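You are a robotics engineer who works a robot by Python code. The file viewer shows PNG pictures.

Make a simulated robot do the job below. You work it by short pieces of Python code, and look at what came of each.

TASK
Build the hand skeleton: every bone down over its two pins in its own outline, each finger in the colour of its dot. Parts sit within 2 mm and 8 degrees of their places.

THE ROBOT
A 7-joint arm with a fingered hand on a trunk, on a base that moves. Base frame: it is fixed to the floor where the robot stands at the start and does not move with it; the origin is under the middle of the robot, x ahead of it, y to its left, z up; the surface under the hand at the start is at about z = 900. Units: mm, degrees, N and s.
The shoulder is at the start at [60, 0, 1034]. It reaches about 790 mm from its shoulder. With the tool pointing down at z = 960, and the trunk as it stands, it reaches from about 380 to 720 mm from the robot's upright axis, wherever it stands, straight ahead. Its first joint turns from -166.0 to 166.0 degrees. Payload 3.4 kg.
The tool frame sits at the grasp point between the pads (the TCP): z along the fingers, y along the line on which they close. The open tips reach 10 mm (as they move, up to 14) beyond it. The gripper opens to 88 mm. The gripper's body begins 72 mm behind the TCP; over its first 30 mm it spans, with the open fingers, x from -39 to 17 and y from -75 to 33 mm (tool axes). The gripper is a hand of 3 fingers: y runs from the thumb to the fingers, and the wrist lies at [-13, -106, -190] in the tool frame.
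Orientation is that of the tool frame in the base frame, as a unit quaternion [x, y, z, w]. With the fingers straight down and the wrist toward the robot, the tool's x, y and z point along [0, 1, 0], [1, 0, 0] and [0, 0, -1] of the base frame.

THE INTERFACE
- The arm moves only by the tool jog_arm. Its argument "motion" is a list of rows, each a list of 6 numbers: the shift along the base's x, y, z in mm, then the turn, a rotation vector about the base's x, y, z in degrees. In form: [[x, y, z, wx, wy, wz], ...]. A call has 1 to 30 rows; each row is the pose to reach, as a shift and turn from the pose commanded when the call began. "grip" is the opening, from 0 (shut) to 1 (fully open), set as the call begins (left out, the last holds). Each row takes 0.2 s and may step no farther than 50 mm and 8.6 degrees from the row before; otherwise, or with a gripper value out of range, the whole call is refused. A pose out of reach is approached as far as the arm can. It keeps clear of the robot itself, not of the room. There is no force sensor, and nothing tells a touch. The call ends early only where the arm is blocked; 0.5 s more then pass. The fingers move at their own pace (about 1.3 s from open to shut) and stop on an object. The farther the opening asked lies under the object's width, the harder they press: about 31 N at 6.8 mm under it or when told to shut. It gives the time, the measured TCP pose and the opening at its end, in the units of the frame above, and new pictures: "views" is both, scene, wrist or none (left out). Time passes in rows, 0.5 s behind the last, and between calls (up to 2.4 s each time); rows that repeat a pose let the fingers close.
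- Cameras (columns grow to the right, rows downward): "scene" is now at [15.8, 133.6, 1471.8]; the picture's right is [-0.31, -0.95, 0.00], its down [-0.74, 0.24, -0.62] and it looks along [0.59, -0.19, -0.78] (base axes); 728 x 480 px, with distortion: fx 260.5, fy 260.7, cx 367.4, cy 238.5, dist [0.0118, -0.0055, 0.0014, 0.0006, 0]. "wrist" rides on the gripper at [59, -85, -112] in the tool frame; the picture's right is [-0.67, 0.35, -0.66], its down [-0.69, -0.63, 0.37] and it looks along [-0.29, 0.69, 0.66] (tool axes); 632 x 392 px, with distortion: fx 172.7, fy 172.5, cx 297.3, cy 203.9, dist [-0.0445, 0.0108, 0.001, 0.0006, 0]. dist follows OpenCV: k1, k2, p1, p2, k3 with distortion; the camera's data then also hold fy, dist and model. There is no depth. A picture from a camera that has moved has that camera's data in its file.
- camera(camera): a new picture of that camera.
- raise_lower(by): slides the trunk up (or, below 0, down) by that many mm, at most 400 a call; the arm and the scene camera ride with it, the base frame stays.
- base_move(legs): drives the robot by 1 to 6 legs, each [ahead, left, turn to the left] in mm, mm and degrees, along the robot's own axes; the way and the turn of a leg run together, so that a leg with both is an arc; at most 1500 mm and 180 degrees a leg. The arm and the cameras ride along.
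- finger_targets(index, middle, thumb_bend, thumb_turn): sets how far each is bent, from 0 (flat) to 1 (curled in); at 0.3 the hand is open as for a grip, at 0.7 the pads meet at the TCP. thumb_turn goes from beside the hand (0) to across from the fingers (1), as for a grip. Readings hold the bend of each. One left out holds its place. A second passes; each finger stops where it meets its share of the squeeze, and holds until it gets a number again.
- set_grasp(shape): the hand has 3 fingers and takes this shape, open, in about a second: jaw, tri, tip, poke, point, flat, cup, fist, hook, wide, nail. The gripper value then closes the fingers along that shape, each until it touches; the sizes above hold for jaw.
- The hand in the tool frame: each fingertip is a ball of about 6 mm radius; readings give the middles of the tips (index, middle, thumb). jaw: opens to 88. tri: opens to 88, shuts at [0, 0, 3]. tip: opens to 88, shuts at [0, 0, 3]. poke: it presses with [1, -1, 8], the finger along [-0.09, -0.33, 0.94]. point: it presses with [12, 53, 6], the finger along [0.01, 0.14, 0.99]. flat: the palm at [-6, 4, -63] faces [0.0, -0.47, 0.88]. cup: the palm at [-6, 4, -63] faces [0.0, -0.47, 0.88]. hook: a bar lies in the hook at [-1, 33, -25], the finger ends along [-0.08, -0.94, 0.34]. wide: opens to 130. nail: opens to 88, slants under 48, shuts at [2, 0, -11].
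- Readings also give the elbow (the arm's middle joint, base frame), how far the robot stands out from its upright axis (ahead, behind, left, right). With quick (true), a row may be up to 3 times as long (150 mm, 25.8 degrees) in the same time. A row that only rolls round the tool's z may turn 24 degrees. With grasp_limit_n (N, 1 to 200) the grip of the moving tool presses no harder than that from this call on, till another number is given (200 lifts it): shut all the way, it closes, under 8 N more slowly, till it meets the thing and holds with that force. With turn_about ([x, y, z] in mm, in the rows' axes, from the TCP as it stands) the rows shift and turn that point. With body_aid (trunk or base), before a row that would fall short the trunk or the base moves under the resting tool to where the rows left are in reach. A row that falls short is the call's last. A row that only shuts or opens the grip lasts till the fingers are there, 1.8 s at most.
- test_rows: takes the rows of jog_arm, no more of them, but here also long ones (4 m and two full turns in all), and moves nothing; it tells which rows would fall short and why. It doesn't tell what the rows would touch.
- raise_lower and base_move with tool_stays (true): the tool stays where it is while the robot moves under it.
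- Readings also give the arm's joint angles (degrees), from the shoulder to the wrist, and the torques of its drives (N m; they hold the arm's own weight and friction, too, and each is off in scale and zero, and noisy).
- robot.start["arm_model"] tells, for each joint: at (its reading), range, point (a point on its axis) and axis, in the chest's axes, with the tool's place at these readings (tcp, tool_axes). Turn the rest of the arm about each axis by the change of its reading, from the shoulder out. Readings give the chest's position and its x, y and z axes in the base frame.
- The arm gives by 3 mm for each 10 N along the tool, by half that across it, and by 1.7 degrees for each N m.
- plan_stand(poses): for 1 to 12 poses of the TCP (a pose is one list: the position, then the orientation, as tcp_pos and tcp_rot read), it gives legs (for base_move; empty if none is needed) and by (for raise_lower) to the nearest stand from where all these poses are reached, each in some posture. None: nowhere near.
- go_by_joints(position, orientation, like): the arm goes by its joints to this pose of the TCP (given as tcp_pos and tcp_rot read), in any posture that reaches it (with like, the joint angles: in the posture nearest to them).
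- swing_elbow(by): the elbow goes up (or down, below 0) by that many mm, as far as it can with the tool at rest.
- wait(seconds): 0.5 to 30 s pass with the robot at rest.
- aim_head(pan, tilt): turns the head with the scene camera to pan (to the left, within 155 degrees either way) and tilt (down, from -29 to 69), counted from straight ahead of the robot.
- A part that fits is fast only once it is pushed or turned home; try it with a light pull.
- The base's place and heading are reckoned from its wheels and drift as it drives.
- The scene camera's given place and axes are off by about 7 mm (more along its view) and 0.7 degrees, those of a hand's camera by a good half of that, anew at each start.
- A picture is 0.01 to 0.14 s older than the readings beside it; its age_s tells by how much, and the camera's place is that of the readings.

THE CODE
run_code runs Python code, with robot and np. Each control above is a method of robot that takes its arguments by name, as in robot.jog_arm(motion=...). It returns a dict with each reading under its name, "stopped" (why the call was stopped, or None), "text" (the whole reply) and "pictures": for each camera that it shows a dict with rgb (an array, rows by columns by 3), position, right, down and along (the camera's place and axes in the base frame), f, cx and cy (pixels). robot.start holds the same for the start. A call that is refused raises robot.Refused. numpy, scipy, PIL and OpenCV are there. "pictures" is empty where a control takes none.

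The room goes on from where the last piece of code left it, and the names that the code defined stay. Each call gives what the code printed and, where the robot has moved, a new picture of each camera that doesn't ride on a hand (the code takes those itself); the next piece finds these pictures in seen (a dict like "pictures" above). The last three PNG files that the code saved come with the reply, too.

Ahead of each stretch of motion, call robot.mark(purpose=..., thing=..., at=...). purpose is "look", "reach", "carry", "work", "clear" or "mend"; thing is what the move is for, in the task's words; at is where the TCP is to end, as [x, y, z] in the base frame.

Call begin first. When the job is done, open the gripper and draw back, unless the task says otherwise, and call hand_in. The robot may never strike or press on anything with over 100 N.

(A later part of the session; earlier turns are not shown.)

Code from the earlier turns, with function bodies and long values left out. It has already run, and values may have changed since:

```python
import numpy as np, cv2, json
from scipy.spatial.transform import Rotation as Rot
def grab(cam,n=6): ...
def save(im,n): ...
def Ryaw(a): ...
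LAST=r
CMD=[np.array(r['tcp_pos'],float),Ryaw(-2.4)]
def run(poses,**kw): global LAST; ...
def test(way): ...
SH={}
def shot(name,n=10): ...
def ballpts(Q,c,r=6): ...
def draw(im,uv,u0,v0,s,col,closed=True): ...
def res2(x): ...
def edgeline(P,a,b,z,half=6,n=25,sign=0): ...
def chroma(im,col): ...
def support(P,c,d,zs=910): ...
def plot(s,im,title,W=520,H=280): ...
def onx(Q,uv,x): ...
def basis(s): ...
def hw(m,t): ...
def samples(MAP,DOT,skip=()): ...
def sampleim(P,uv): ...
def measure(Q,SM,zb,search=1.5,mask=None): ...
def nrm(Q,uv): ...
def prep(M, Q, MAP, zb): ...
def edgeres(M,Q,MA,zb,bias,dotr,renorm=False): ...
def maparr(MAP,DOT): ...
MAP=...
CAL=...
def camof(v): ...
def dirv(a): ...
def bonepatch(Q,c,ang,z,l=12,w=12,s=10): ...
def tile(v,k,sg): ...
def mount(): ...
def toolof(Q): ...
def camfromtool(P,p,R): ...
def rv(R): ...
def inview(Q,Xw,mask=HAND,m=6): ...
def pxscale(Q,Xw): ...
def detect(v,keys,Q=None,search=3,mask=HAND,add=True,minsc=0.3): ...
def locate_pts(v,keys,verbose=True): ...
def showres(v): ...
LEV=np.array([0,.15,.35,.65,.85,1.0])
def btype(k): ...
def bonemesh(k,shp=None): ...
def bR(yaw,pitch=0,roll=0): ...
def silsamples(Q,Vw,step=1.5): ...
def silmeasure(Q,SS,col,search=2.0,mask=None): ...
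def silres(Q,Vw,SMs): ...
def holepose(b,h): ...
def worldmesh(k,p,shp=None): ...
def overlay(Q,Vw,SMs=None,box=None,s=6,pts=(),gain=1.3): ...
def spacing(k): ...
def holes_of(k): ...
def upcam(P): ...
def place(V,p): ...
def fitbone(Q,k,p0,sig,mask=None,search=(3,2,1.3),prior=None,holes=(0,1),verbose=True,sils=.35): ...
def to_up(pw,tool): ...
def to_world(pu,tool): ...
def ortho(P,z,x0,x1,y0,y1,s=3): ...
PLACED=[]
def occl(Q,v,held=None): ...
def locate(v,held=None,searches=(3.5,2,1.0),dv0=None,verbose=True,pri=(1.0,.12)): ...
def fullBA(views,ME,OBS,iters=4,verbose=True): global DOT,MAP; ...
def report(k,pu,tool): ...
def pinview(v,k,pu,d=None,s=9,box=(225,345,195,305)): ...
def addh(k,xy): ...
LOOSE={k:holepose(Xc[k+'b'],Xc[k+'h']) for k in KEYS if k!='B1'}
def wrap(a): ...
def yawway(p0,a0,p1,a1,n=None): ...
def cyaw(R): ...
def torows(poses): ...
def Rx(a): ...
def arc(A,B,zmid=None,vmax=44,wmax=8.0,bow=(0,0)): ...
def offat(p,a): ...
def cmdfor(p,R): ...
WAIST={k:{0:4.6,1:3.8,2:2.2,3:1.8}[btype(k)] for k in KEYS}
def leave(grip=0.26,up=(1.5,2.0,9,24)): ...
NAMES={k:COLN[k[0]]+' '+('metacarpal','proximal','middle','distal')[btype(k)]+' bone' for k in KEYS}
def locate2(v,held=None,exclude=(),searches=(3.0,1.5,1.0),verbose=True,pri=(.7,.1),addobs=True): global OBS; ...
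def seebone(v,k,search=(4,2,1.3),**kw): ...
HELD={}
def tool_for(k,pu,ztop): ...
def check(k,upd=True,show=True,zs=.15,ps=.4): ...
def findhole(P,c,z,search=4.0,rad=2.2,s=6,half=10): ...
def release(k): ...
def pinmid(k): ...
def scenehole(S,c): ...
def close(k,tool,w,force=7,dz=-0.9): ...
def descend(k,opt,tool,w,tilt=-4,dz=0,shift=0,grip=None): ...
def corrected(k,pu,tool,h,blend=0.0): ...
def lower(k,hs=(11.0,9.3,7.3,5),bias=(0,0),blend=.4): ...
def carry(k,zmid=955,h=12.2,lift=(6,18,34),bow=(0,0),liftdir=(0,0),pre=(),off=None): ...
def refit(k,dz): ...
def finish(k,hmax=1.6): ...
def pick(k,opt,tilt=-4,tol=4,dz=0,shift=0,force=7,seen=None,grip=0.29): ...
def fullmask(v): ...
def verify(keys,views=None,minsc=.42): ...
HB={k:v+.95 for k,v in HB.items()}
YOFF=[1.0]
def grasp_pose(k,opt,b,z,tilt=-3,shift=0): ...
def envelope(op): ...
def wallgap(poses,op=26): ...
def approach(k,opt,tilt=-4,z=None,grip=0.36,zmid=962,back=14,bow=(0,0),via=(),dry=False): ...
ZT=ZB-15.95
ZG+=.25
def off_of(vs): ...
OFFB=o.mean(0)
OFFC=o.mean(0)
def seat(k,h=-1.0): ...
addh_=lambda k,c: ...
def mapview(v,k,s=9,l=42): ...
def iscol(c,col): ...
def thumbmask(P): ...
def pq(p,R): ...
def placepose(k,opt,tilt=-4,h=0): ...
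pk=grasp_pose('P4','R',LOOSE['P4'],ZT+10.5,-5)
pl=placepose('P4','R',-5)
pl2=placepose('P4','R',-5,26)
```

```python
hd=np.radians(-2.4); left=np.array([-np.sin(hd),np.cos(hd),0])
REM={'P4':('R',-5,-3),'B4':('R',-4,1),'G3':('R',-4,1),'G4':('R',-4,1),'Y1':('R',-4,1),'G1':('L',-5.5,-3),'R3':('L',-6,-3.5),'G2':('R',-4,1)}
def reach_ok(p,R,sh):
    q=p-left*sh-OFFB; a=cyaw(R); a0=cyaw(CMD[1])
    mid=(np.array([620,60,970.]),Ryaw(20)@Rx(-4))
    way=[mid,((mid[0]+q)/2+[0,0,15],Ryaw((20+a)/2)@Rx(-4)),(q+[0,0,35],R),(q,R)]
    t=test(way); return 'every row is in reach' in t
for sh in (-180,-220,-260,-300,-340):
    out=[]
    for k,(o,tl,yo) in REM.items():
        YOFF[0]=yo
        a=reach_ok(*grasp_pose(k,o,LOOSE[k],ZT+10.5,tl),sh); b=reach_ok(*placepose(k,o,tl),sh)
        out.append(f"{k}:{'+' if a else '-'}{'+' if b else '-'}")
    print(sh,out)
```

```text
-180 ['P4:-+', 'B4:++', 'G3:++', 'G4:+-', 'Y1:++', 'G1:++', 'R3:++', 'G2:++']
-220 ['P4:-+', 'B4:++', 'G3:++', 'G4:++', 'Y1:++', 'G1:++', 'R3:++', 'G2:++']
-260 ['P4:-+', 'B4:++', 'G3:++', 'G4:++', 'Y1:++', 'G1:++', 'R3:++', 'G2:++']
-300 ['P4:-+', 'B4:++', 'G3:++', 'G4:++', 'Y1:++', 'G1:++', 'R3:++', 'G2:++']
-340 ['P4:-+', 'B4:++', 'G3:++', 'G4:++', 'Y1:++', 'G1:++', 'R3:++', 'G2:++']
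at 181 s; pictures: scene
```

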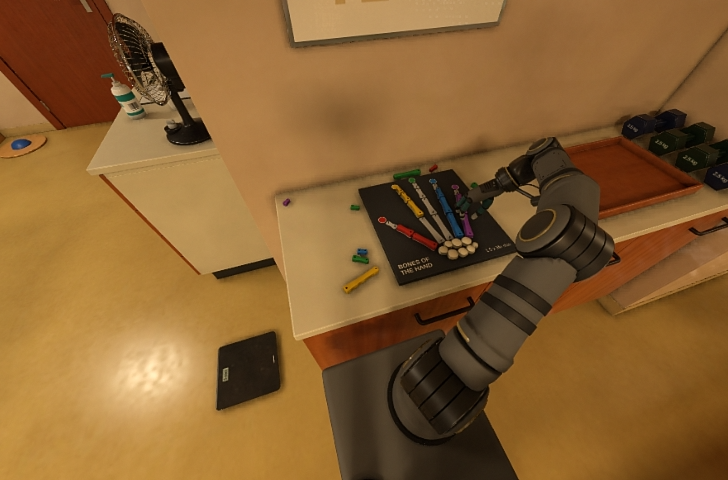

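```python
for sh in (0,-40,-70,-100,-130,-160):
    k='P4'; YOFF[0]=-3
    print(sh,[ (tl,reach_ok(*grasp_pose(k,'R',LOOSE[k],ZT+10.5,tl),sh),reach_ok(*placepose(k,'R',tl),sh)) for tl in (-5,0,4)])
```

```text
0 [(-5, True, False), (0, True, False), (4, True, False)]
-40 [(-5, True, False), (0, True, False), (4, False, False)]
-70 [(-5, True, False), (0, True, False), (4, False, False)]
-100 [(-5, True, True), (0, False, True), (4, False, True)]
-130 [(-5, False, True), (0, False, True), (4, False, True)]
-160 [(-5, False, True), (0, False, True), (4, False, True)]
at 181 s; pictures: scene
```

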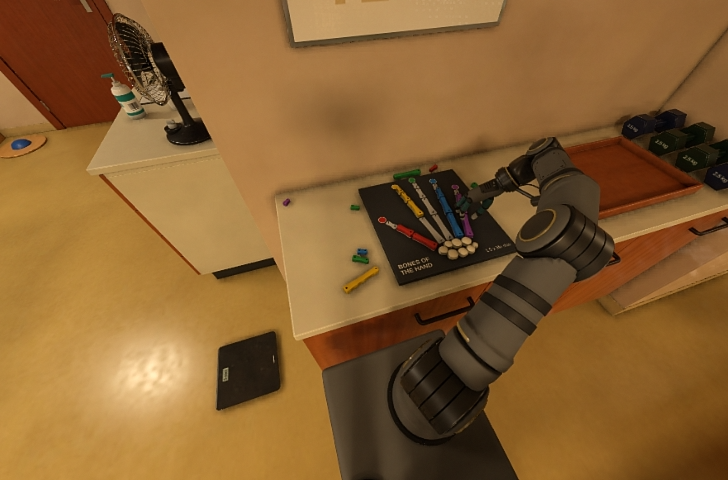

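```python
V=bonemesh('P4'); print(LEV); np.set_printoptions(linewidth=200,suppress=True)
for i in range(11): print(V[i,0,0].round(1),[(round(V[i,j,1],2),round(V[i,j,2]+HB[btype('P4')],1)) for j in range(6)])
print(holes_of('P4'),MAP['P4'])
for k in ('B4','G4','R3','G3','Y4'): print(k,holes_of(k)[:,0].round(1),MAP[k][3].round(1),bonemesh(k)[:,2,1].round(1))
```

```text
[0.   0.15 0.35 0.65 0.85 1.  ]
-12.2 [(np.float64(4.72), np.float64(0.3)), (np.float64(5.34), np.float64(2.0)), (np.float64(5.77), np.float64(4.4)), (np.float64(5.35), np.float64(7.9)), (np.float64(4.73), np.float64(10.2)), (np.float64(1.83), np.float64(12.0))]
-10.0 [(np.float64(6.72), np.float64(0.3)), (np.float64(7.57), np.float64(2.0)), (np.float64(7.58), np.float64(4.4)), (np.float64(7.6), np.float64(7.9)), (np.float64(6.69), np.float64(10.2)), (np.float64(4.09), np.float64(12.0))]
-7.4 [(np.float64(6.6), np.float64(0.3)), (np.float64(7.43), np.float64(2.0)), (np.float64(7.47), np.float64(4.4)), (np.float64(7.46), np.float64(7.9)), (np.float64(6.57), np.float64(10.2)), (np.float64(3.95), np.float64(12.0))]
-5.2 [(np.float64(6.09), np.float64(0.3)), (np.float64(6.87), np.float64(2.0)), (np.float64(7.01), np.float64(4.4)), (np.float64(6.89), np.float64(7.9)), (np.float64(6.07), np.float64(10.2)), (np.float64(3.38), np.float64(12.0))]
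-3.0 [(np.float64(5.56), np.float64(0.3)), (np.float64(6.27), np.float64(2.0)), (np.float64(6.53), np.float64(4.4)), (np.float64(6.29), np.float64(7.9)), (np.float64(5.55), np.float64(10.2)), (np.float64(2.78), np.float64(12.0))]
-0.7 [(np.float64(5.18), np.float64(0.3)), (np.float64(5.86), np.float64(2.0)), (np.float64(6.19), np.float64(4.4)), (np.float64(5.87), np.float64(7.9)), (np.float64(5.18), np.float64(10.2)), (np.float64(2.35), np.float64(12.0))]
1.5 [(np.float64(5.06), np.float64(0.3)), (np.float64(5.73), np.float64(2.0)), (np.float64(6.08), np.float64(4.4)), (np.float64(5.73), np.float64(7.9)), (np.float64(5.06), np.float64(10.2)), (np.float64(2.22), np.float64(12.0))]
3.7 [(np.float64(5.15), np.float64(0.3)), (np.float64(5.82), np.float64(2.0)), (np.float64(6.16), np.float64(4.4)), (np.float64(5.83), np.float64(7.9)), (np.float64(5.14), np.float64(10.2)), (np.float64(2.31), np.float64(12.0))]
5.9 [(np.float64(5.38), np.float64(0.3)), (np.float64(6.08), np.float64(2.0)), (np.float64(6.37), np.float64(4.4)), (np.float64(6.09), np.float64(7.9)), (np.float64(5.38), np.float64(10.2)), (np.float64(2.58), np.float64(12.0))]
9.0 [(np.float64(5.85), np.float64(0.3)), (np.float64(6.6), np.float64(2.0)), (np.float64(6.79), np.float64(4.4)), (np.float64(6.62), np.float64(7.9)), (np.float64(5.84), np.float64(10.2)), (np.float64(3.11), np.float64(12.0))]
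11.7 [(np.float64(2.69), np.float64(0.3)), (np.float64(3.09), np.float64(2.0)), (np.float64(3.94), np.float64(4.4)), (np.float64(3.06), np.float64(7.9)), (np.float64(2.74), np.float64(10.2)), (np.float64(-0.46), np.float64(12.0))]
[[-6.13957502  0.          0.        ]
 [ 6.13957502  0.          0.        ]] [ 639.33480069 -229.88910617  -22.08625678   24.27915004    8.58092399    8.69346643    7.83975241    6.66711324    6.76222856    7.10902538    7.62094917]
B4 [-7.6  7.6] 27.2 [5.7 7.5 7.6 7.  6.5 6.2 6.1 6.2 6.5 6.9 4.1]
G4 [-7.7  7.7] 27.4 [5.8 7.6 7.6 7.1 6.6 6.1 6.  6.2 6.5 6.8 3.9]
R3 [-11.4  11.4] 34.8 [5.6 7.4 7.6 7.2 6.3 5.7 5.7 6.1 6.4 6.4 3.5]
G3 [-15.9  15.9] 43.8 [6.5 8.3 8.5 7.9 6.9 6.3 6.3 6.7 7.3 7.4 4.6]
Y4 [-6.9  6.9] 25.7 [5.7 7.5 7.5 7.1 6.5 6.1 6.  6.2 6.4 6.7 3.9]
at 181 s; pictures: none, as the robot has not moved
```

```python
for yo in (-1,-2,-3):
    for tl in (-4,-5,-6):
        YOFF[0]=yo; print(yo,tl,[np.round(wallgap([grasp_pose('P4','R',LOOSE['P4'],ZT+10.3,tl)],op),1).tolist() for op in (26.6,24)])
```

```text
-1 -4 [[5.7, 13.0], [5.7, 13.0]]
-1 -5 [[6.6, 13.0], [6.6, 13.0]]
-1 -6 [[7.6, 13.0], [7.6, 13.0]]
-2 -4 [[6.4, 13.0], [6.4, 13.0]]
-2 -5 [[7.4, 13.0], [7.4, 13.0]]
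-2 -6 [[8.3, 13.0], [8.3, 13.0]]
-3 -4 [[7.2, 13.0], [7.2, 13.0]]
-3 -5 [[8.1, 13.0], [8.1, 13.0]]
-3 -6 [[9.0, 13.0], [9.0, 13.0]]
at 181 s; pictures: none, as the robot has not moved
```

```python
YOFF[0]=-1.5
approach('P4','R',tilt=-4.5,grip=0.34,zmid=965); shot('P4a'); seen_=seebone('P4a','P4',search=(5,3,1.5,1.3))
save(overlay(camof('P4a'),place(bonemesh('P4'),seen_[1]),seen_[2],(235,335,195,295),8,place(holes_of('P4'),seen_[1])),'a.png')
```

```text
rows 14 wall gap [16.5 13. ]
t 184.7 cmd [785.9 274.1 942.8] err [ 2.3  0.5 -0.2] [ 0.06 -0.28  0.24] open 25.0 stopped None
P4a edges 0 holes 0 0 dv [0.0, 0.0, 0.0, 0.0, 0.0, 0.0] tool [787.49, 274.35, 943.01] true-cmd [1.61, 0.22, 0.21] [0.02, -0.23, 0.27]
P4 fit [801.22 283.42 912.04 -46.43   0.    -0.  ] n 34 med 0.14 holes [(0, [-0.12, -0.05]), (1, [0.09, 0.1])]
   moved [ 1.5  -0.54  3.15]
at 185 s; pictures: scene, a.png
```

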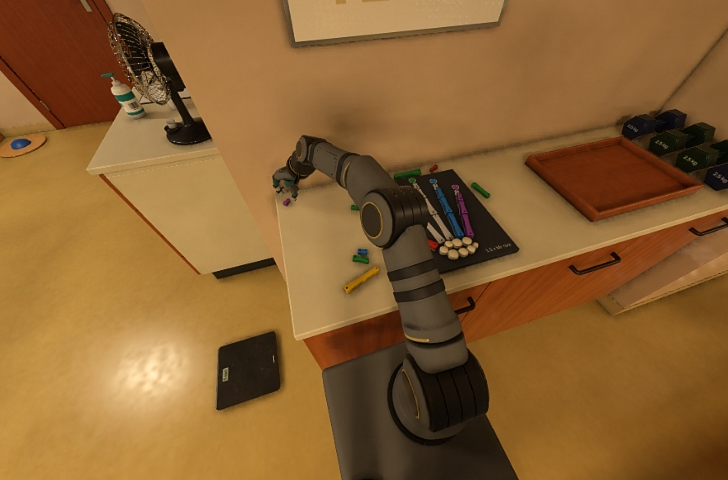

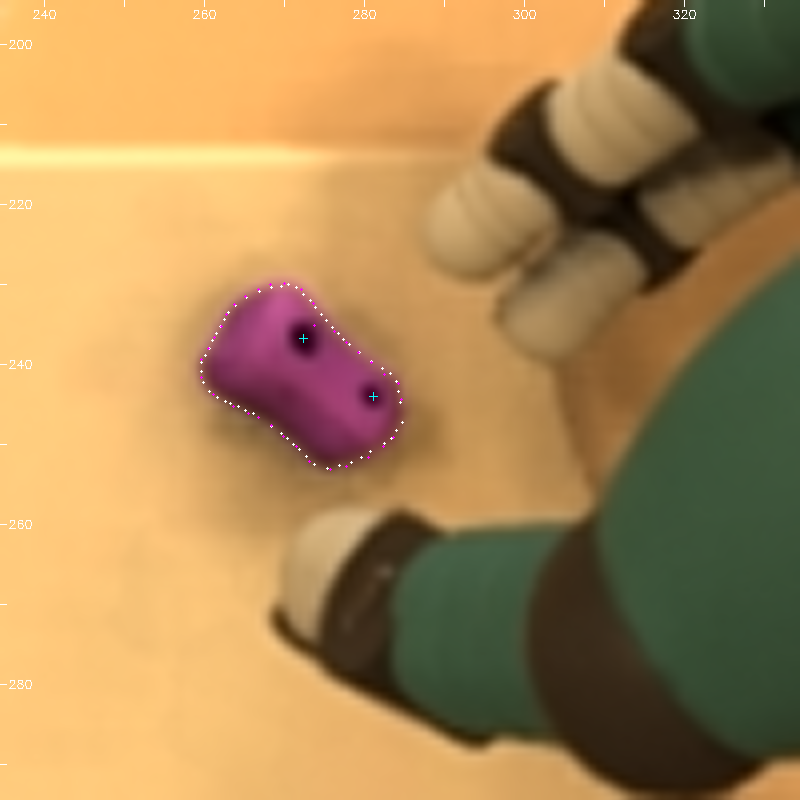

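```python
pick('P4','R',tilt=-4.5,dz=-1.4,shift=-0.7,force=6,seen=seen_)
```

```text
t 186.0 cmd [797.8 282.9 909.9] err [ 1.3 -0.5  1.4] [-0.06 -0.13  0.14] open 23.4 stopped None
[[4.6, 18.6, 3.6], [-9.3, 18.3, 4.1], [-0.2, -18.7, 4.0]] [-0.11, -12.73, 1.09, -5.14, 0.12, -0.16, 0.03]
P4b edges 0 holes 0 0 dv [0.0, 0.0, 0.0, 0.0, 0.0, 0.0] tool [798.85, 282.52, 911.5] true-cmd [1.04, -0.39, 1.59] [-0.04, -0.14, 0.29]
P4 fit [799.99 283.92 912.04 -45.43   0.     0.  ] n 38 med 0.15 holes [(0, [-0.08, -0.11]), (1, [0.47, 0.07])]
   moved [-1.23  0.51  1.  ]
   in hand before closing [   0.23   -1.83    0.4  -179.02    0.07   -4.39]
t 187.2 cmd [797.8 282.9 908.2] err [ 2.6 -0.9  1.7] [-0.06 -0.13  0.14] open 10.0 stopped None
[[4.9, 7.6, 3.2], [-8.3, 9.2, 2.8], [-0.9, -12.9, 2.9]] [-0.26, -12.05, 1.62, -4.27, 0.24, -0.32, -0.03]
P4c edges 0 holes 0 0 dv [0.0, 0.0, 0.0, 0.0, 0.0, 0.0] tool [798.98, 282.44, 910.1] true-cmd [1.17, -0.47, 1.89] [-0.09, -0.15, 0.2]
P4 fit [   0.82    2.31    1.81 -176.02    0.12   -4.35] n 25 med 0.27 holes [(0, [-0.04, -0.15])]
P4 fit [   1.23    3.05    2.67 -176.04    1.44   -2.32] n 25 med 0.15 holes [(0, [0.01, -0.03])]
   tip heights over the counter [7.4 7.9 6.1]
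at 187 s; pictures: scene, a.png
```

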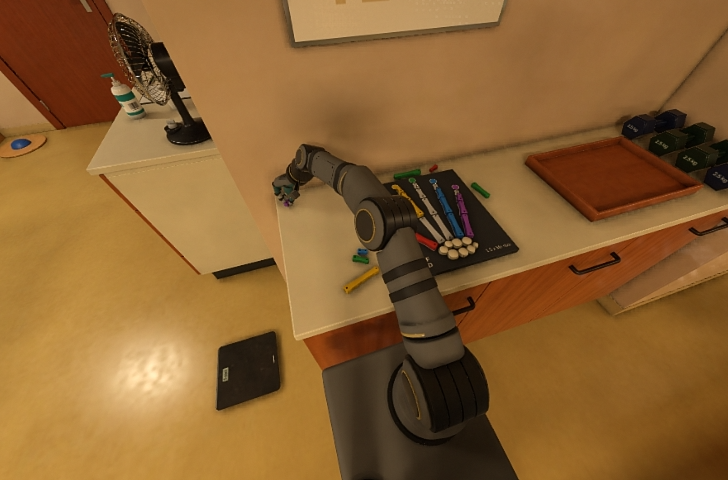

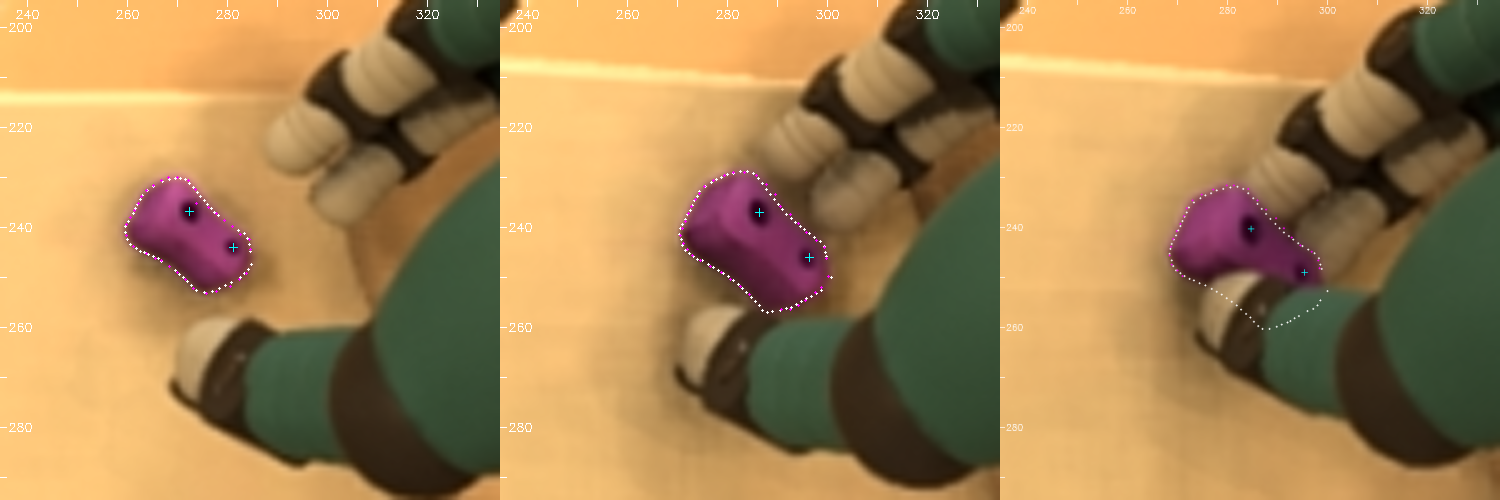

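```python
TM={'R':np.eye(3),'t':np.zeros(3)}
def rpose(r): return TM['R']@np.array(r['tcp_pos'],float)+TM['t'],TM['R']@Rot.from_quat(r['tcp_rot']).as_matrix()
_grab0=grab if '_grab0' not in globals() else _grab0
def grab(cam,n=6):
    P=_grab0(cam,n); P['position']=TM['R']@np.array(P['position'],float)+TM['t']
    for a in('right','down','along'): P[a]=TM['R']@np.array(P[a],float)
    return P
_torows0=torows if '_torows0' not in globals() else _torows0
def torows(poses):
    return [[float(v) for v in np.r_[TM['R'].T@np.array(r[:3]),TM['R'].T@np.array(r[3:])]] for r in _torows0(poses)]
k='P4'; HELD['pu0'][2]+=0.3; HELD['pu']=HELD['pu0'].copy()
p,R=tool_for(k,HELD['pu'],CAL['zb']+HB[btype(k)]+32); LEG=[-4,-270,0]
fw=np.array([np.cos(hd),np.sin(hd),0]); T=(p-OFFB-(fw*LEG[0]+left*LEG[1]),cmdfor(p,R)[1]); print(T[0],cyaw(T[1]))
rows=[(CMD[0]+np.r_[-10*max(0,u-6)/28,0,u],CMD[1]) for u in (6,18,34)]; rows+=arc(rows[-1],T,960)
t=test(rows); print(len(rows),t[:80],wallgap([(a+OFFC,b) for a,b in rows],12))
assert 'every row is in reach' in t
robot.mark(purpose='carry',thing=NAMES[k],at=(p-[0,0,32]).round().tolist())
r=run(rows); print(r['fingertips']); save(check('P4'),'b.png')
```

```text
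[654.20207688  42.01962144 957.99858247] 63.96428682518002
11 every row is in reach
fingertips at the last pose, as now bent (base frame): [[6 (np.float64(4.5204282996251095), 13)
t 190.0 cmd [654.2  42.  958. ] err [ 0.7 -0.1 -0.3] [-0.03  0.09  0.13] open 8.5 stopped None
[[4.9, 7.6, 3.2], [-8.3, 9.2, 2.8], [-0.3, -12.6, 2.3]]
P4_34 edges (111, 0.054) holes 0 0 dv [-0.02, 0.46, 0.07, -0.02, -0.05, -0.11] tool [655.05, 42.18, 957.83] true-cmd [0.84, 0.16, -0.17] [0.03, 0.16, 0.14]
P4 fit [   1.87    3.06    2.11 -177.84    0.09   -4.58] n 27 med 0.19 holes [(0, [-0.04, 0.1])]
   change since grasp [ 1.05  0.75 -0.   -1.82 -0.03 -0.23] free [ 0.54 -0.27 -0.79 -1.33 -1.46 -4.66] tips [[0.0, 0.0, 0.0], [0.0, 0.0, 0.0], [0.6, 0.3, -0.6]]
P4 holes (along,across,height over seat) base (-89.75, 255.11, 31.73) head (-89.76, 254.76, 31.69) pitch/roll [ 0.2 -0.4]
at 190 s; pictures: scene, b.png
```

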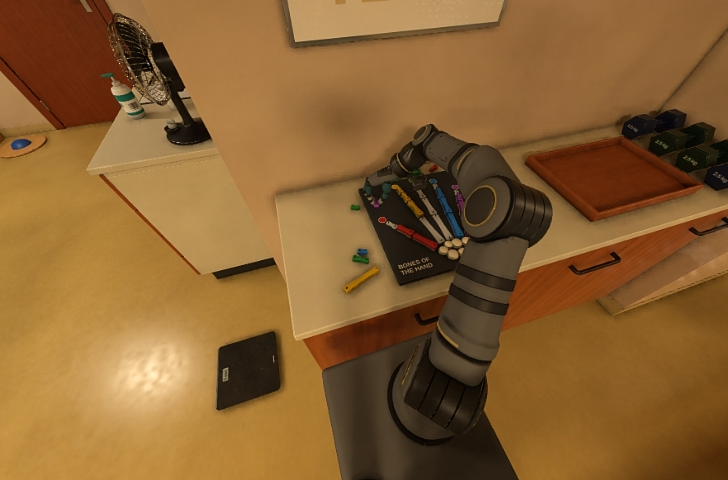

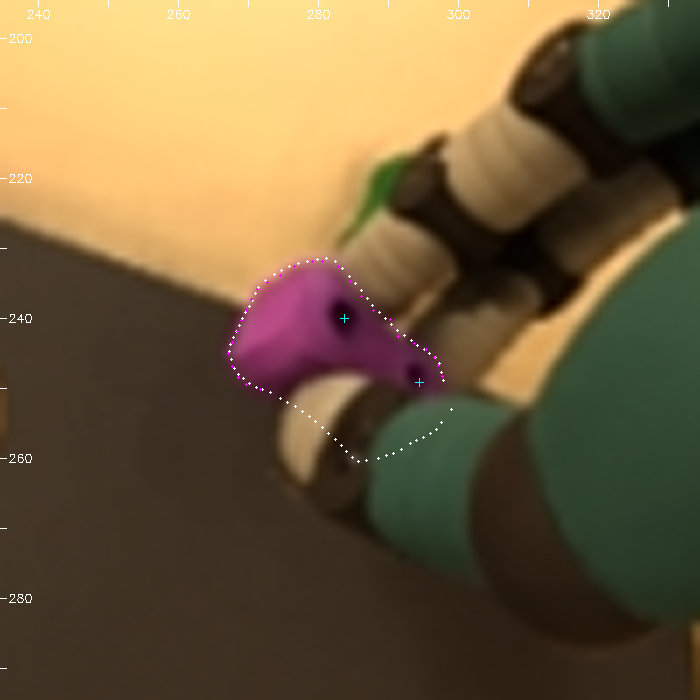

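```python
r0=LAST; b0=np.array(r0['robot x, y, heading'],float); p0,R0=rpose(r0)
robot.mark(purpose='carry',thing=NAMES['P4'],at=(p-[0,0,32]).round().tolist())
r=robot.base_move(legs=[LEG]); print(r['text']); LAST=r
b1=np.array(r['robot x, y, heading'],float); p1,R1=rpose(r)
Rz=Rot.from_euler('z',b1[2]-b0[2],degrees=True).as_matrix()
c_odo=Rz@(CMD[0]-np.r_[b0[:2],0])+np.r_[b1[:2],0]; print('by odometry',c_odo,'by tcp',p1-(p0-CMD[0]),rv(R1@R0.T))
CMD[0]=c_odo; CMD[1]=Rz@CMD[1]
P=shot('mv1'); save(cv2.resize(P['rgb'],None,fx=2,fy=2,interpolation=cv2.INTER_CUBIC),'a.png')
```

```text
clock: 192.1
tcp_pos: [638.6, -225.7, 957.2]
tcp_rot: [0.227, 0.973, 0.036, 0.008]
opening: 8.5
shape: jaw
bend: [0.68, 0.68, 0.64, 1.0]
fingertips: [[4.9, 7.6, 3.2], [-8.3, 9.2, 2.8], [-0.3, -12.6, 2.3]]
joint angles: [47.8, 40.2, 38.9, 78.4, 19.0, 64.5, -91.2]
joint torques: [-0.18, -10.68, 2.39, -4.9, 0.48, 0.05, 0.02]
elbow: [301.6, -276.1, 1216.5]
trunk travel left (down, up): [-507.0, 83.0]
robot x, y, heading: [105.6, -142.0, -2.6]
stands out: [569.0, 258.0, 255.0, 254.0]
chest position: [105.3, -140.8, 1033.4]
chest axes: [[0.999, -0.0444, 0.0001], [0.0444, 0.999, 0.0], [-0.0001, 0.0, 1.0]]
head pan, tilt: [-17.8, 51.4]
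by odometry [ 632.81479398 -227.96309713  957.99858247] by tcp [ 637.90207688 -225.58037856  957.49858247] [-0.0191386  -0.10004787 -0.36466475]
at 192 s; pictures: scene, a.png
```

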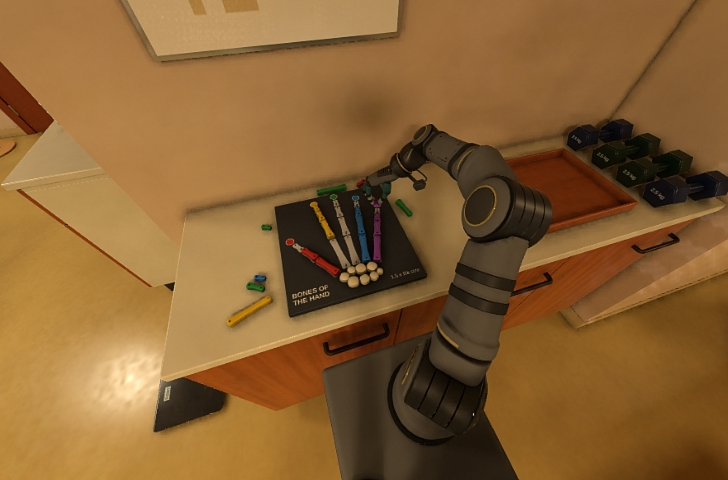

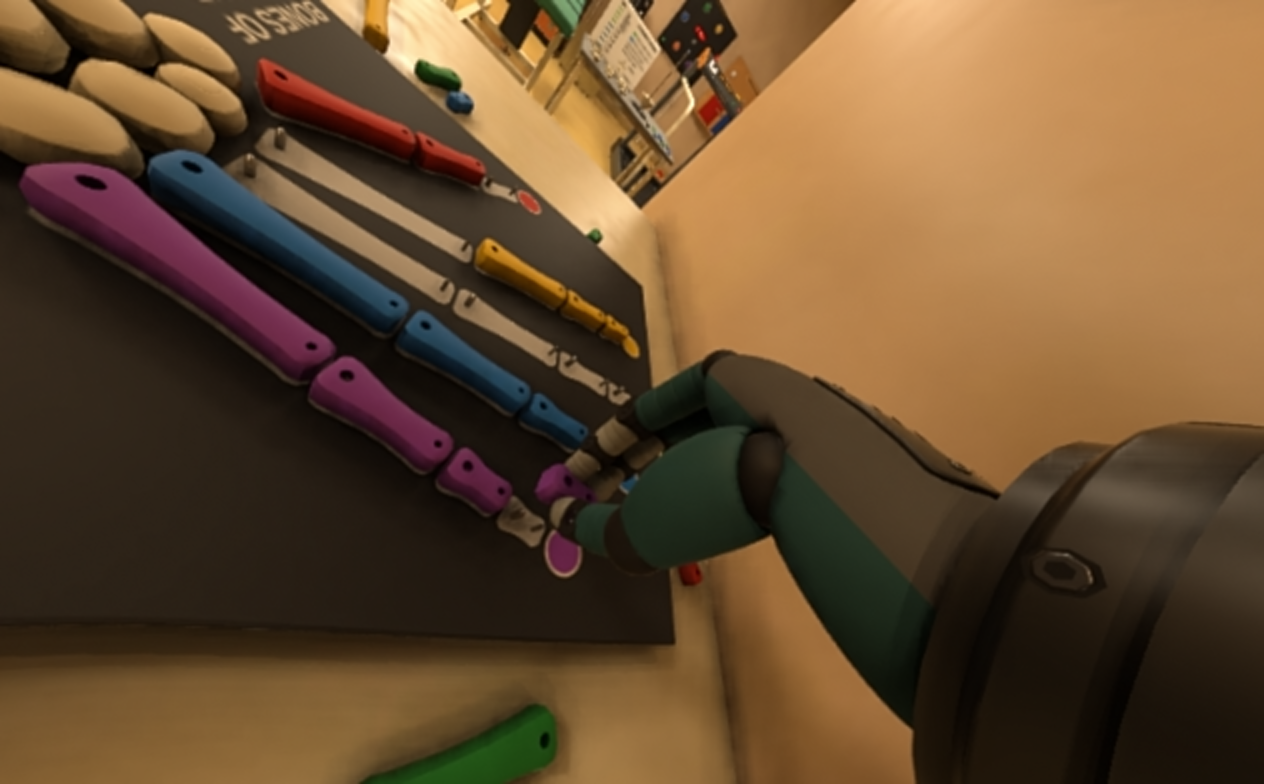

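```python
CMD[0]=p1-(p0-SH[HELD['v']]['cmd'][0]); CMD[1]=R1@R0.T@SH[HELD['v']]['cmd'][1]; SH['mv1']['cmd']=(CMD[0].copy(),CMD[1].copy())
tool=locate2('mv1',held=('P4',HELD['pu']),searches=(8,6,4,3,1.5,1.0),pri=(6,.6),addobs=False)
print(CAL['dv']['mv1'],CAL['dv'][HELD['v']])
```

```text
mv1 edges (429, 0.049) holes 0 0 dv [1.05, 1.54, 0.83, -0.03, -0.07, 0.03] tool [640.09, -224.09, 957.88] true-cmd [2.19, 1.49, 0.38] [0.09, 0.14, 0.34]
[ 0.81837582  1.48786632  0.98913826 -0.02923234 -0.07179345  0.03362668] [-0.00861243  0.43869098  0.07558057 -0.02198729 -0.04785836 -0.11356338]
at 192 s; pictures: none, as the robot has not moved
```

```python
def upTM(dt,dth,about):
    Rz=Rot.from_euler('z',dth,degrees=True).as_matrix(); t=np.array(about)-Rz@np.array(about)+np.array(dt)
    TM['R']=Rz@TM['R']; TM['t']=Rz@TM['t']+t; CMD[0]=Rz@CMD[0]+t; CMD[1]=Rz@CMD[1]
upTM([1.1,1.4,0],0.1,[640,-225,0])
save(check('P4'),'b.png')
HELD['pu0'][0]=HELD['pu'][0]
```

```text
P4_35 edges (429, 0.05) holes 0 0 dv [-0.05, 0.29, 0.76, -0.02, -0.06, -0.05] tool [640.14, -224.05, 957.8] true-cmd [1.13, 0.14, 0.3] [0.1, 0.15, 0.25]
P4 fit [   1.82    3.08    2.12 -177.17    0.28   -4.53] n 25 med 0.25 holes [(0, [-0.16, 0.03])]
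   change since grasp [ 1.    0.77  0.01 -1.16  0.16 -0.19] free [ 0.84  0.3   0.01 -0.11  0.12 -4.55] tips [[0.0, 0.0, 0.0], [0.0, 0.0, 0.0], [0.6, 0.3, -0.6]]
P4 holes (along,across,height over seat) base (-3.43, 2.74, 31.71) head (-3.43, 2.5, 31.66) pitch/roll [ 0.2 -0.2]
at 192 s; pictures: b.png
```

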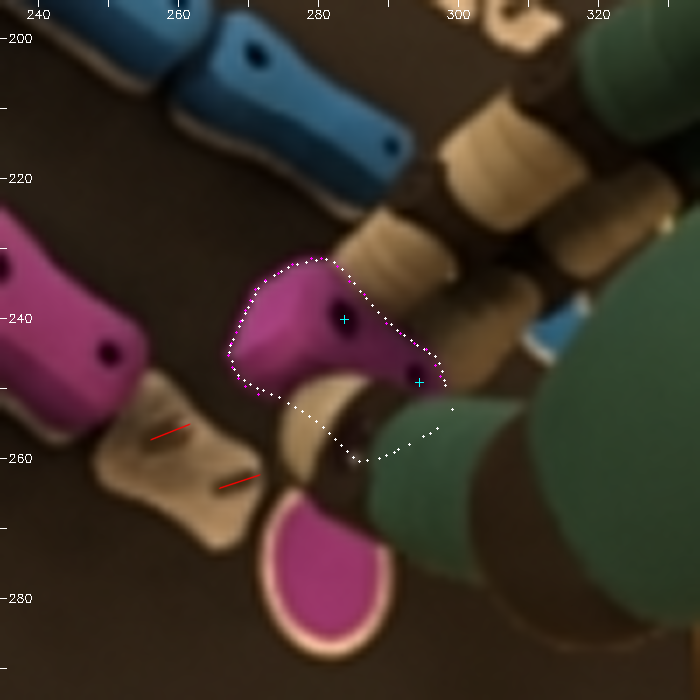

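```python
print(bR(180,0,-8)@[0,0,1])
ims=[]
for v in ('P4b','P4c','P4_34','P4_35'):
    P=SH[v]; Q=upcam(P); m=thumbmask(P)
    p0_=HELD['pu'] if v!='P4b' else np.array([.23,-1.83,.4,-179,0,-4.4])
    for sig in ([5,5,2,8,2,6],[5,5,.1,8,2,6]):
        pf,d=fitbone(Q,'P4',p0_,sig,m,search=(1.5,1.2))
    ims.append(cv2.resize(np.clip(P['rgb'][222:267,260:305]*1.5,0,255).astype(np.uint8),None,fx=9,fy=9,interpolation=cv2.INTER_CUBIC))
save(np.hstack(ims),'a.png')
```

```text
[-0.         -0.1391731   0.99026807]
P4 fit [  -0.43   -2.69   -0.96 -178.91    1.14   -4.15] n 37 med 0.13 holes [(0, [-0.04, -0.05]), (1, [0.22, 0.07])]
P4 fit [   0.22   -1.79    0.39 -178.6     1.1    -3.87] n 38 med 0.17 holes [(0, [-0.03, -0.06]), (1, [0.38, 0.1])]
P4 fit [   1.3     3.11    2.83 -175.57    1.36   -1.54] n 25 med 0.14 holes [(0, [0.0, -0.01])]
P4 fit [   0.98    2.67    2.13 -175.62    1.66   -1.69] n 25 med 0.16 holes [(0, [-0.01, -0.01])]
P4 fit [   1.8     2.8     1.96 -177.16    0.1    -7.85] n 26 med 0.08 holes [(0, [-0.0, 0.01])]
P4 fit [   1.88    2.91    2.12 -177.21    0.03   -7.85] n 26 med 0.08 holes [(0, [0.0, 0.01])]
P4 fit [   2.17    3.51    2.92 -176.54    1.42   -7.46] n 24 med 0.09 holes [(0, [-0.02, -0.0])]
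P4 fit [   1.81    2.97    2.13 -176.13    1.72   -7.52] n 24 med 0.1 holes [(0, [-0.03, -0.01])]
at 192 s; pictures: a.png
```

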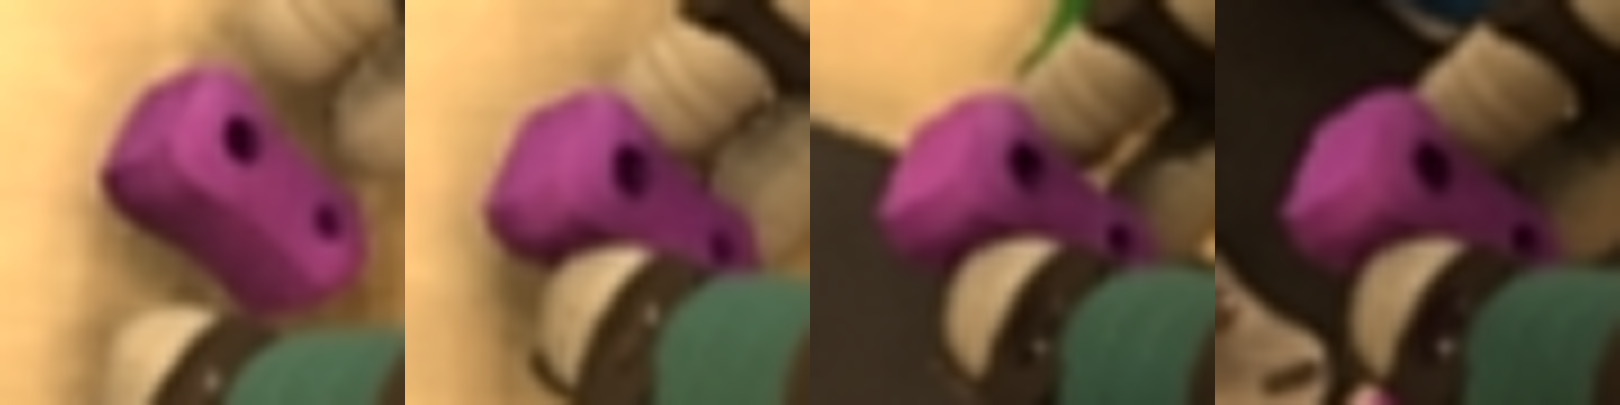

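```python
HELD['pu0']=np.array([1.7,2.7,1.8,-176.8,0.6,-7.5]); HELD['pu']=HELD['pu0'].copy()
carry('P4',lift=(),zmid=None,h=11.6,off=np.array([1.7,-0.2,0.0])); save(check('P4',ps=.8),'b.png')
```

```text
t 193.8 cmd [ 640.4 -227.8  938.2] err [1.4 1.1 0.7] [0.17 0.2  0.19] open 6.1 stopped None
[[4.7, 6.7, 3.0], [-8.3, 9.2, 2.8], [0.7, -12.8, 2.9]] [0.02, -11.11, 2.65, -4.32, 0.54, -0.01, -0.02]
P4_36 edges (375, 0.045) holes 0 0 dv [-0.12, -0.29, -0.19, 0.0, 0.02, 0.04] tool [641.2, -227.15, 938.65] true-cmd [0.82, 0.61, 0.47] [0.12, 0.22, 0.35]
P4 fit [   1.5     3.36    1.8  -174.25    0.79   -7.33] n 20 med 0.22 holes [(0, [0.03, -0.09])]
   change since grasp [-0.2   0.66 -0.    2.55  0.19  0.17] free [ 0.07  0.12 -1.31  1.55 -0.35 -2.66] tips [[-0.2, -0.9, -0.2], [0.0, 0.0, 0.0], [1.6, 0.1, 0.0]]
P4 holes (along,across,height over seat) base (-0.93, -0.55, 11.99) head (-0.95, 0.05, 11.99) pitch/roll [-0.   0.1]
at 194 s; pictures: scene, b.png
```

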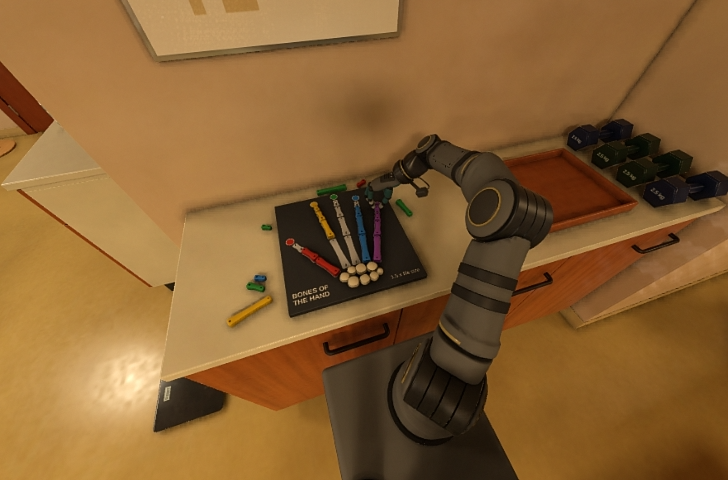

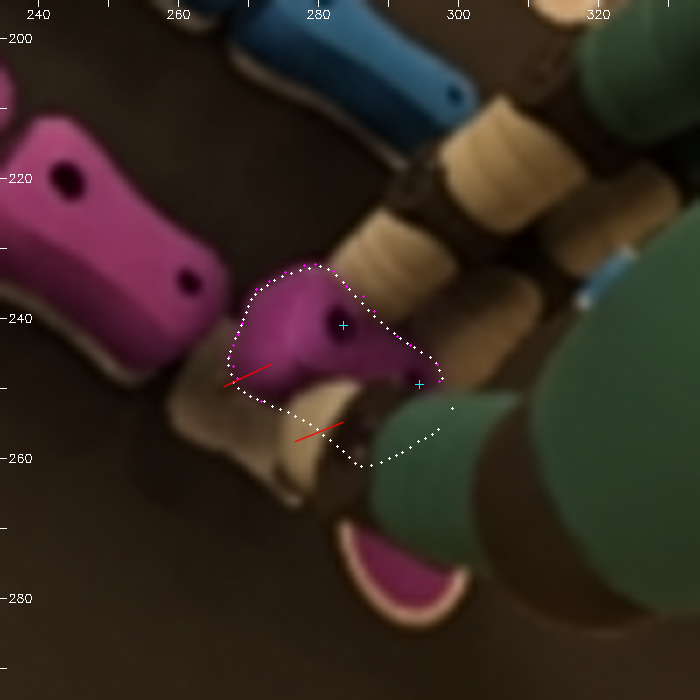

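```python
shot('P4x',20); ims=[]
for v in ('P4_35','P4_36','P4x'):
    P=SH[v]; Q=upcam(P); m=thumbmask(P)
    for sig in ([5,5,2,8,2,6],[5,5,.1,8,2,6]):
        pf,d=fitbone(Q,'P4',HELD['pu'],sig,m,search=(1.5,1.2))
    ims.append(cv2.resize(np.clip(P['rgb'][222:267,260:305]*2,0,255).astype(np.uint8),None,fx=11,fy=11,interpolation=cv2.INTER_CUBIC))
save(np.hstack(ims),'a.png'); print(SH['P4x']['r'])
```

```text
P4 fit [   2.06    3.31    2.67 -176.1     1.66   -7.76] n 24 med 0.09 holes [(0, [-0.01, -0.01])]
P4 fit [   1.68    2.69    1.8  -175.38    2.02   -7.83] n 25 med 0.11 holes [(0, [-0.02, -0.01])]
P4 fit [   1.48    3.35    1.69 -173.8     1.34   -4.88] n 19 med 0.25 holes [(0, [0.01, -0.01])]
P4 fit [   1.53    3.42    1.8  -173.8     1.34   -4.91] n 19 med 0.24 holes [(0, [0.01, -0.01])]
P4 fit [   1.25    3.13    1.25 -174.68    1.17   -3.93] n 19 med 0.22 holes [(0, [0.01, -0.01])]
P4 fit [   1.5     3.51    1.8  -174.88    1.06   -4.01] n 19 med 0.27 holes [(0, [0.01, -0.01])]
{'stopped': None, 'taken': ''}
at 194 s; pictures: a.png
```

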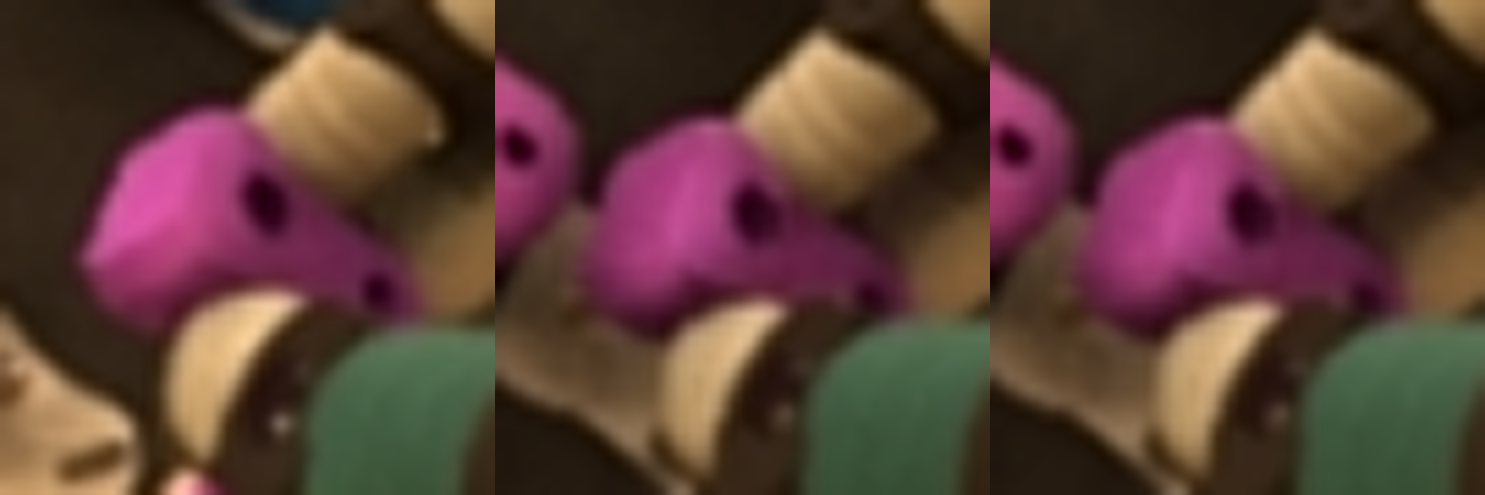

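```python
HELD['pu0']=np.array([1.45,3.3,1.6,-174.8,1.0,-5.8]); HELD['pu']=HELD['pu0'].copy(); report('P4',HELD['pu'],HELD['tool'])
lower('P4',hs=(11.2,10.5),blend=0.0); save(check('P4',ps=.8),'a.png')
```

```text
P4 holes (along,across,height over seat) base (-0.88, -0.41, 11.83) head (-0.89, 0.08, 11.78) pitch/roll [0.2 1.6]
t 194.7 cmd [ 641.3 -228.1  936.8] err [2.8 1.6 0.3] [-0.03 -0.08  0.42] open 6.1 stopped None
[-0.04, -10.53, 2.62, -4.28, 0.48, 0.02, 0.02]
P4_37 edges (393, 0.044) holes 0 0 dv [-1.06, 0.13, -0.37, -0.03, -0.08, -0.03] tool [642.6, -226.69, 936.86] true-cmd [1.25, 1.41, 0.07] [0.01, 0.0, 0.42]
P4 fit [   1.42    3.17    1.6  -174.42    1.03   -5.76] n 20 med 0.23 holes [(0, [0.02, -0.02])]
   change since grasp [-0.03 -0.13 -0.    0.38  0.03  0.04] free [-0.04 -0.2  -1.58  1.65 -0.25 -2.73] tips [[-0.2, -0.9, -0.2], [0.0, 0.0, 0.0], [1.6, 0.1, 0.0]]
P4 holes (along,across,height over seat) base (0.15, 0.98, 10.07) head (0.15, 1.07, 10.13) pitch/roll [-0.3  0. ]
at 195 s; pictures: scene, a.png
```

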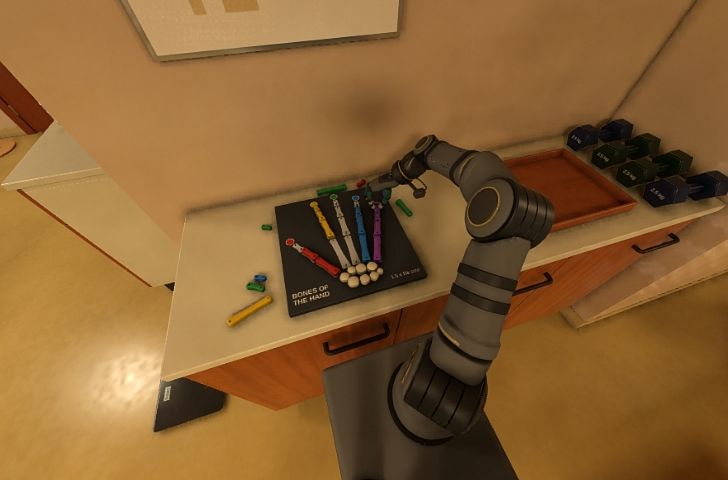

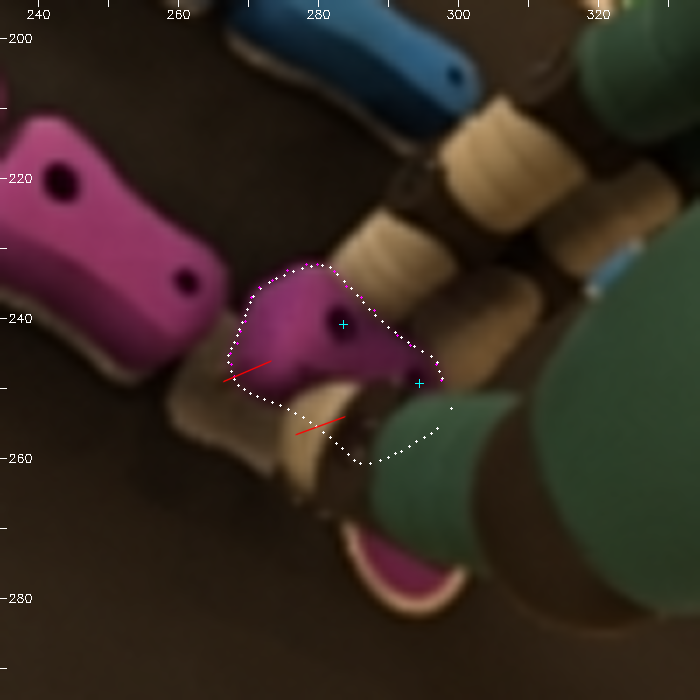

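```python
lower('P4',hs=(10.3,9.9,8.9,7.2,4.5),blend=0.0); save(check('P4',ps=.8),'a.png')
```

```text
t 196.0 cmd [ 640.8 -229.   931.2] err [1.5 2.1 0. ] [-0.    0.14  0.31] open 8.4 stopped None
[-0.35, -10.48, 2.74, -4.34, 0.55, 0.01, -0.01]
P4_38 edges (390, 0.047) holes 0 0 dv [-0.14, 0.14, -0.01, -0.01, -0.08, -0.18] tool [641.52, -227.87, 931.16] true-cmd [0.68, 1.14, -0.02] [0.04, 0.17, 0.34]
P4 fit [   1.3     2.89    1.6  -176.52    1.1    -5.96] n 11 med 0.12 holes [(0, [-0.05, 0.05])]
   change since grasp [-0.15 -0.41 -0.   -1.72  0.1  -0.16] free [ 0.32 -0.02 -0.64  0.95  0.2  -7.04] tips [[-0.2, -0.9, -0.2], [0.0, 0.0, 0.0], [0.4, 0.8, -1.6]]
P4 holes (along,across,height over seat) base (-0.29, 0.04, 4.5) head (-0.3, -0.43, 4.4) pitch/roll [ 0.5 -0.2]
at 196 s; pictures: scene, a.png
```

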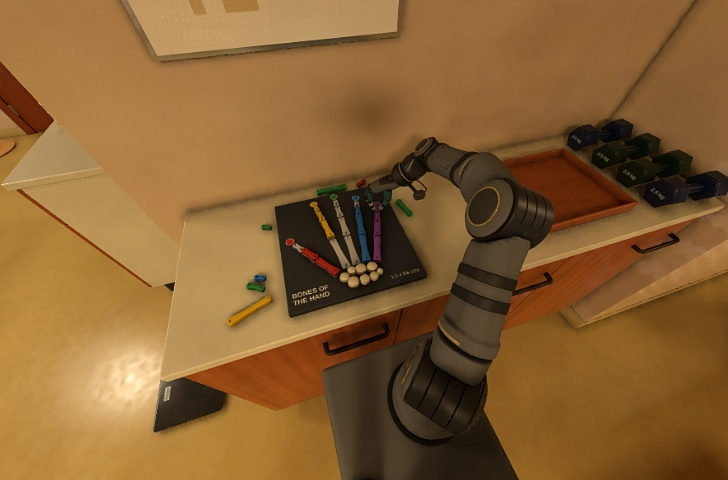

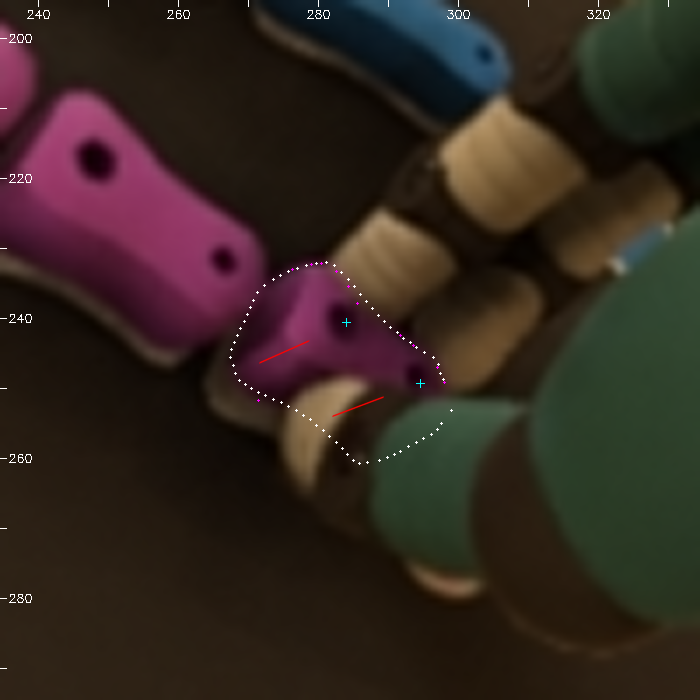

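```python
RELG=0.27; finish('P4')
```

```text
t 196.7 cmd [ 640.8 -229.   925.7] err [0.7 0.5 1. ] [-0.14  0.06  0.31] open 8.3 stopped None
[-0.21, -9.51, 1.87, -3.04, 0.11, -0.01, -0.04]
P4_39 edges (386, 0.043) holes 0 0 dv [-0.4, 0.37, -0.08, -0.02, -0.04, -0.03] tool [641.89, -228.31, 927.39] true-cmd [1.05, 0.7, 1.66] [0.06, 0.13, 0.32]
P4 fit [   1.18    2.46    1.6  -173.83    1.     -5.84] n 16 med 0.26 holes [(0, [-0.0, 0.01])]
   change since grasp [-0.27 -0.84  0.    0.97  0.   -0.04] free [ 0.2  -0.27 -0.58  2.26 -0.36 -3.88] tips [[-0.2, -0.9, -0.2], [0.0, 0.0, 0.0], [0.4, 0.8, -1.6]]
P4 holes (along,across,height over seat) base (0.38, -0.11, 0.73) head (0.38, -0.0, 0.72) pitch/roll [ 0.1 -0.1]
t 198.2 cmd [ 640.8 -229.   949.7] err [ 0.2  1.5 -1.6] [0.11 0.12 0.32] open 22.5 stopped None
P4r edges (414, 0.047) holes 0 0 dv [-0.35, 0.57, 0.62, 0.04, -0.01, -0.07] tool [640.68, -227.38, 948.97] true-cmd [-0.15, 1.63, -0.76] [0.08, 0.18, 0.37]
placed P4 offset [ 0.65 -0.16  0.78] 17
at 198 s; pictures: scene, a.png
```

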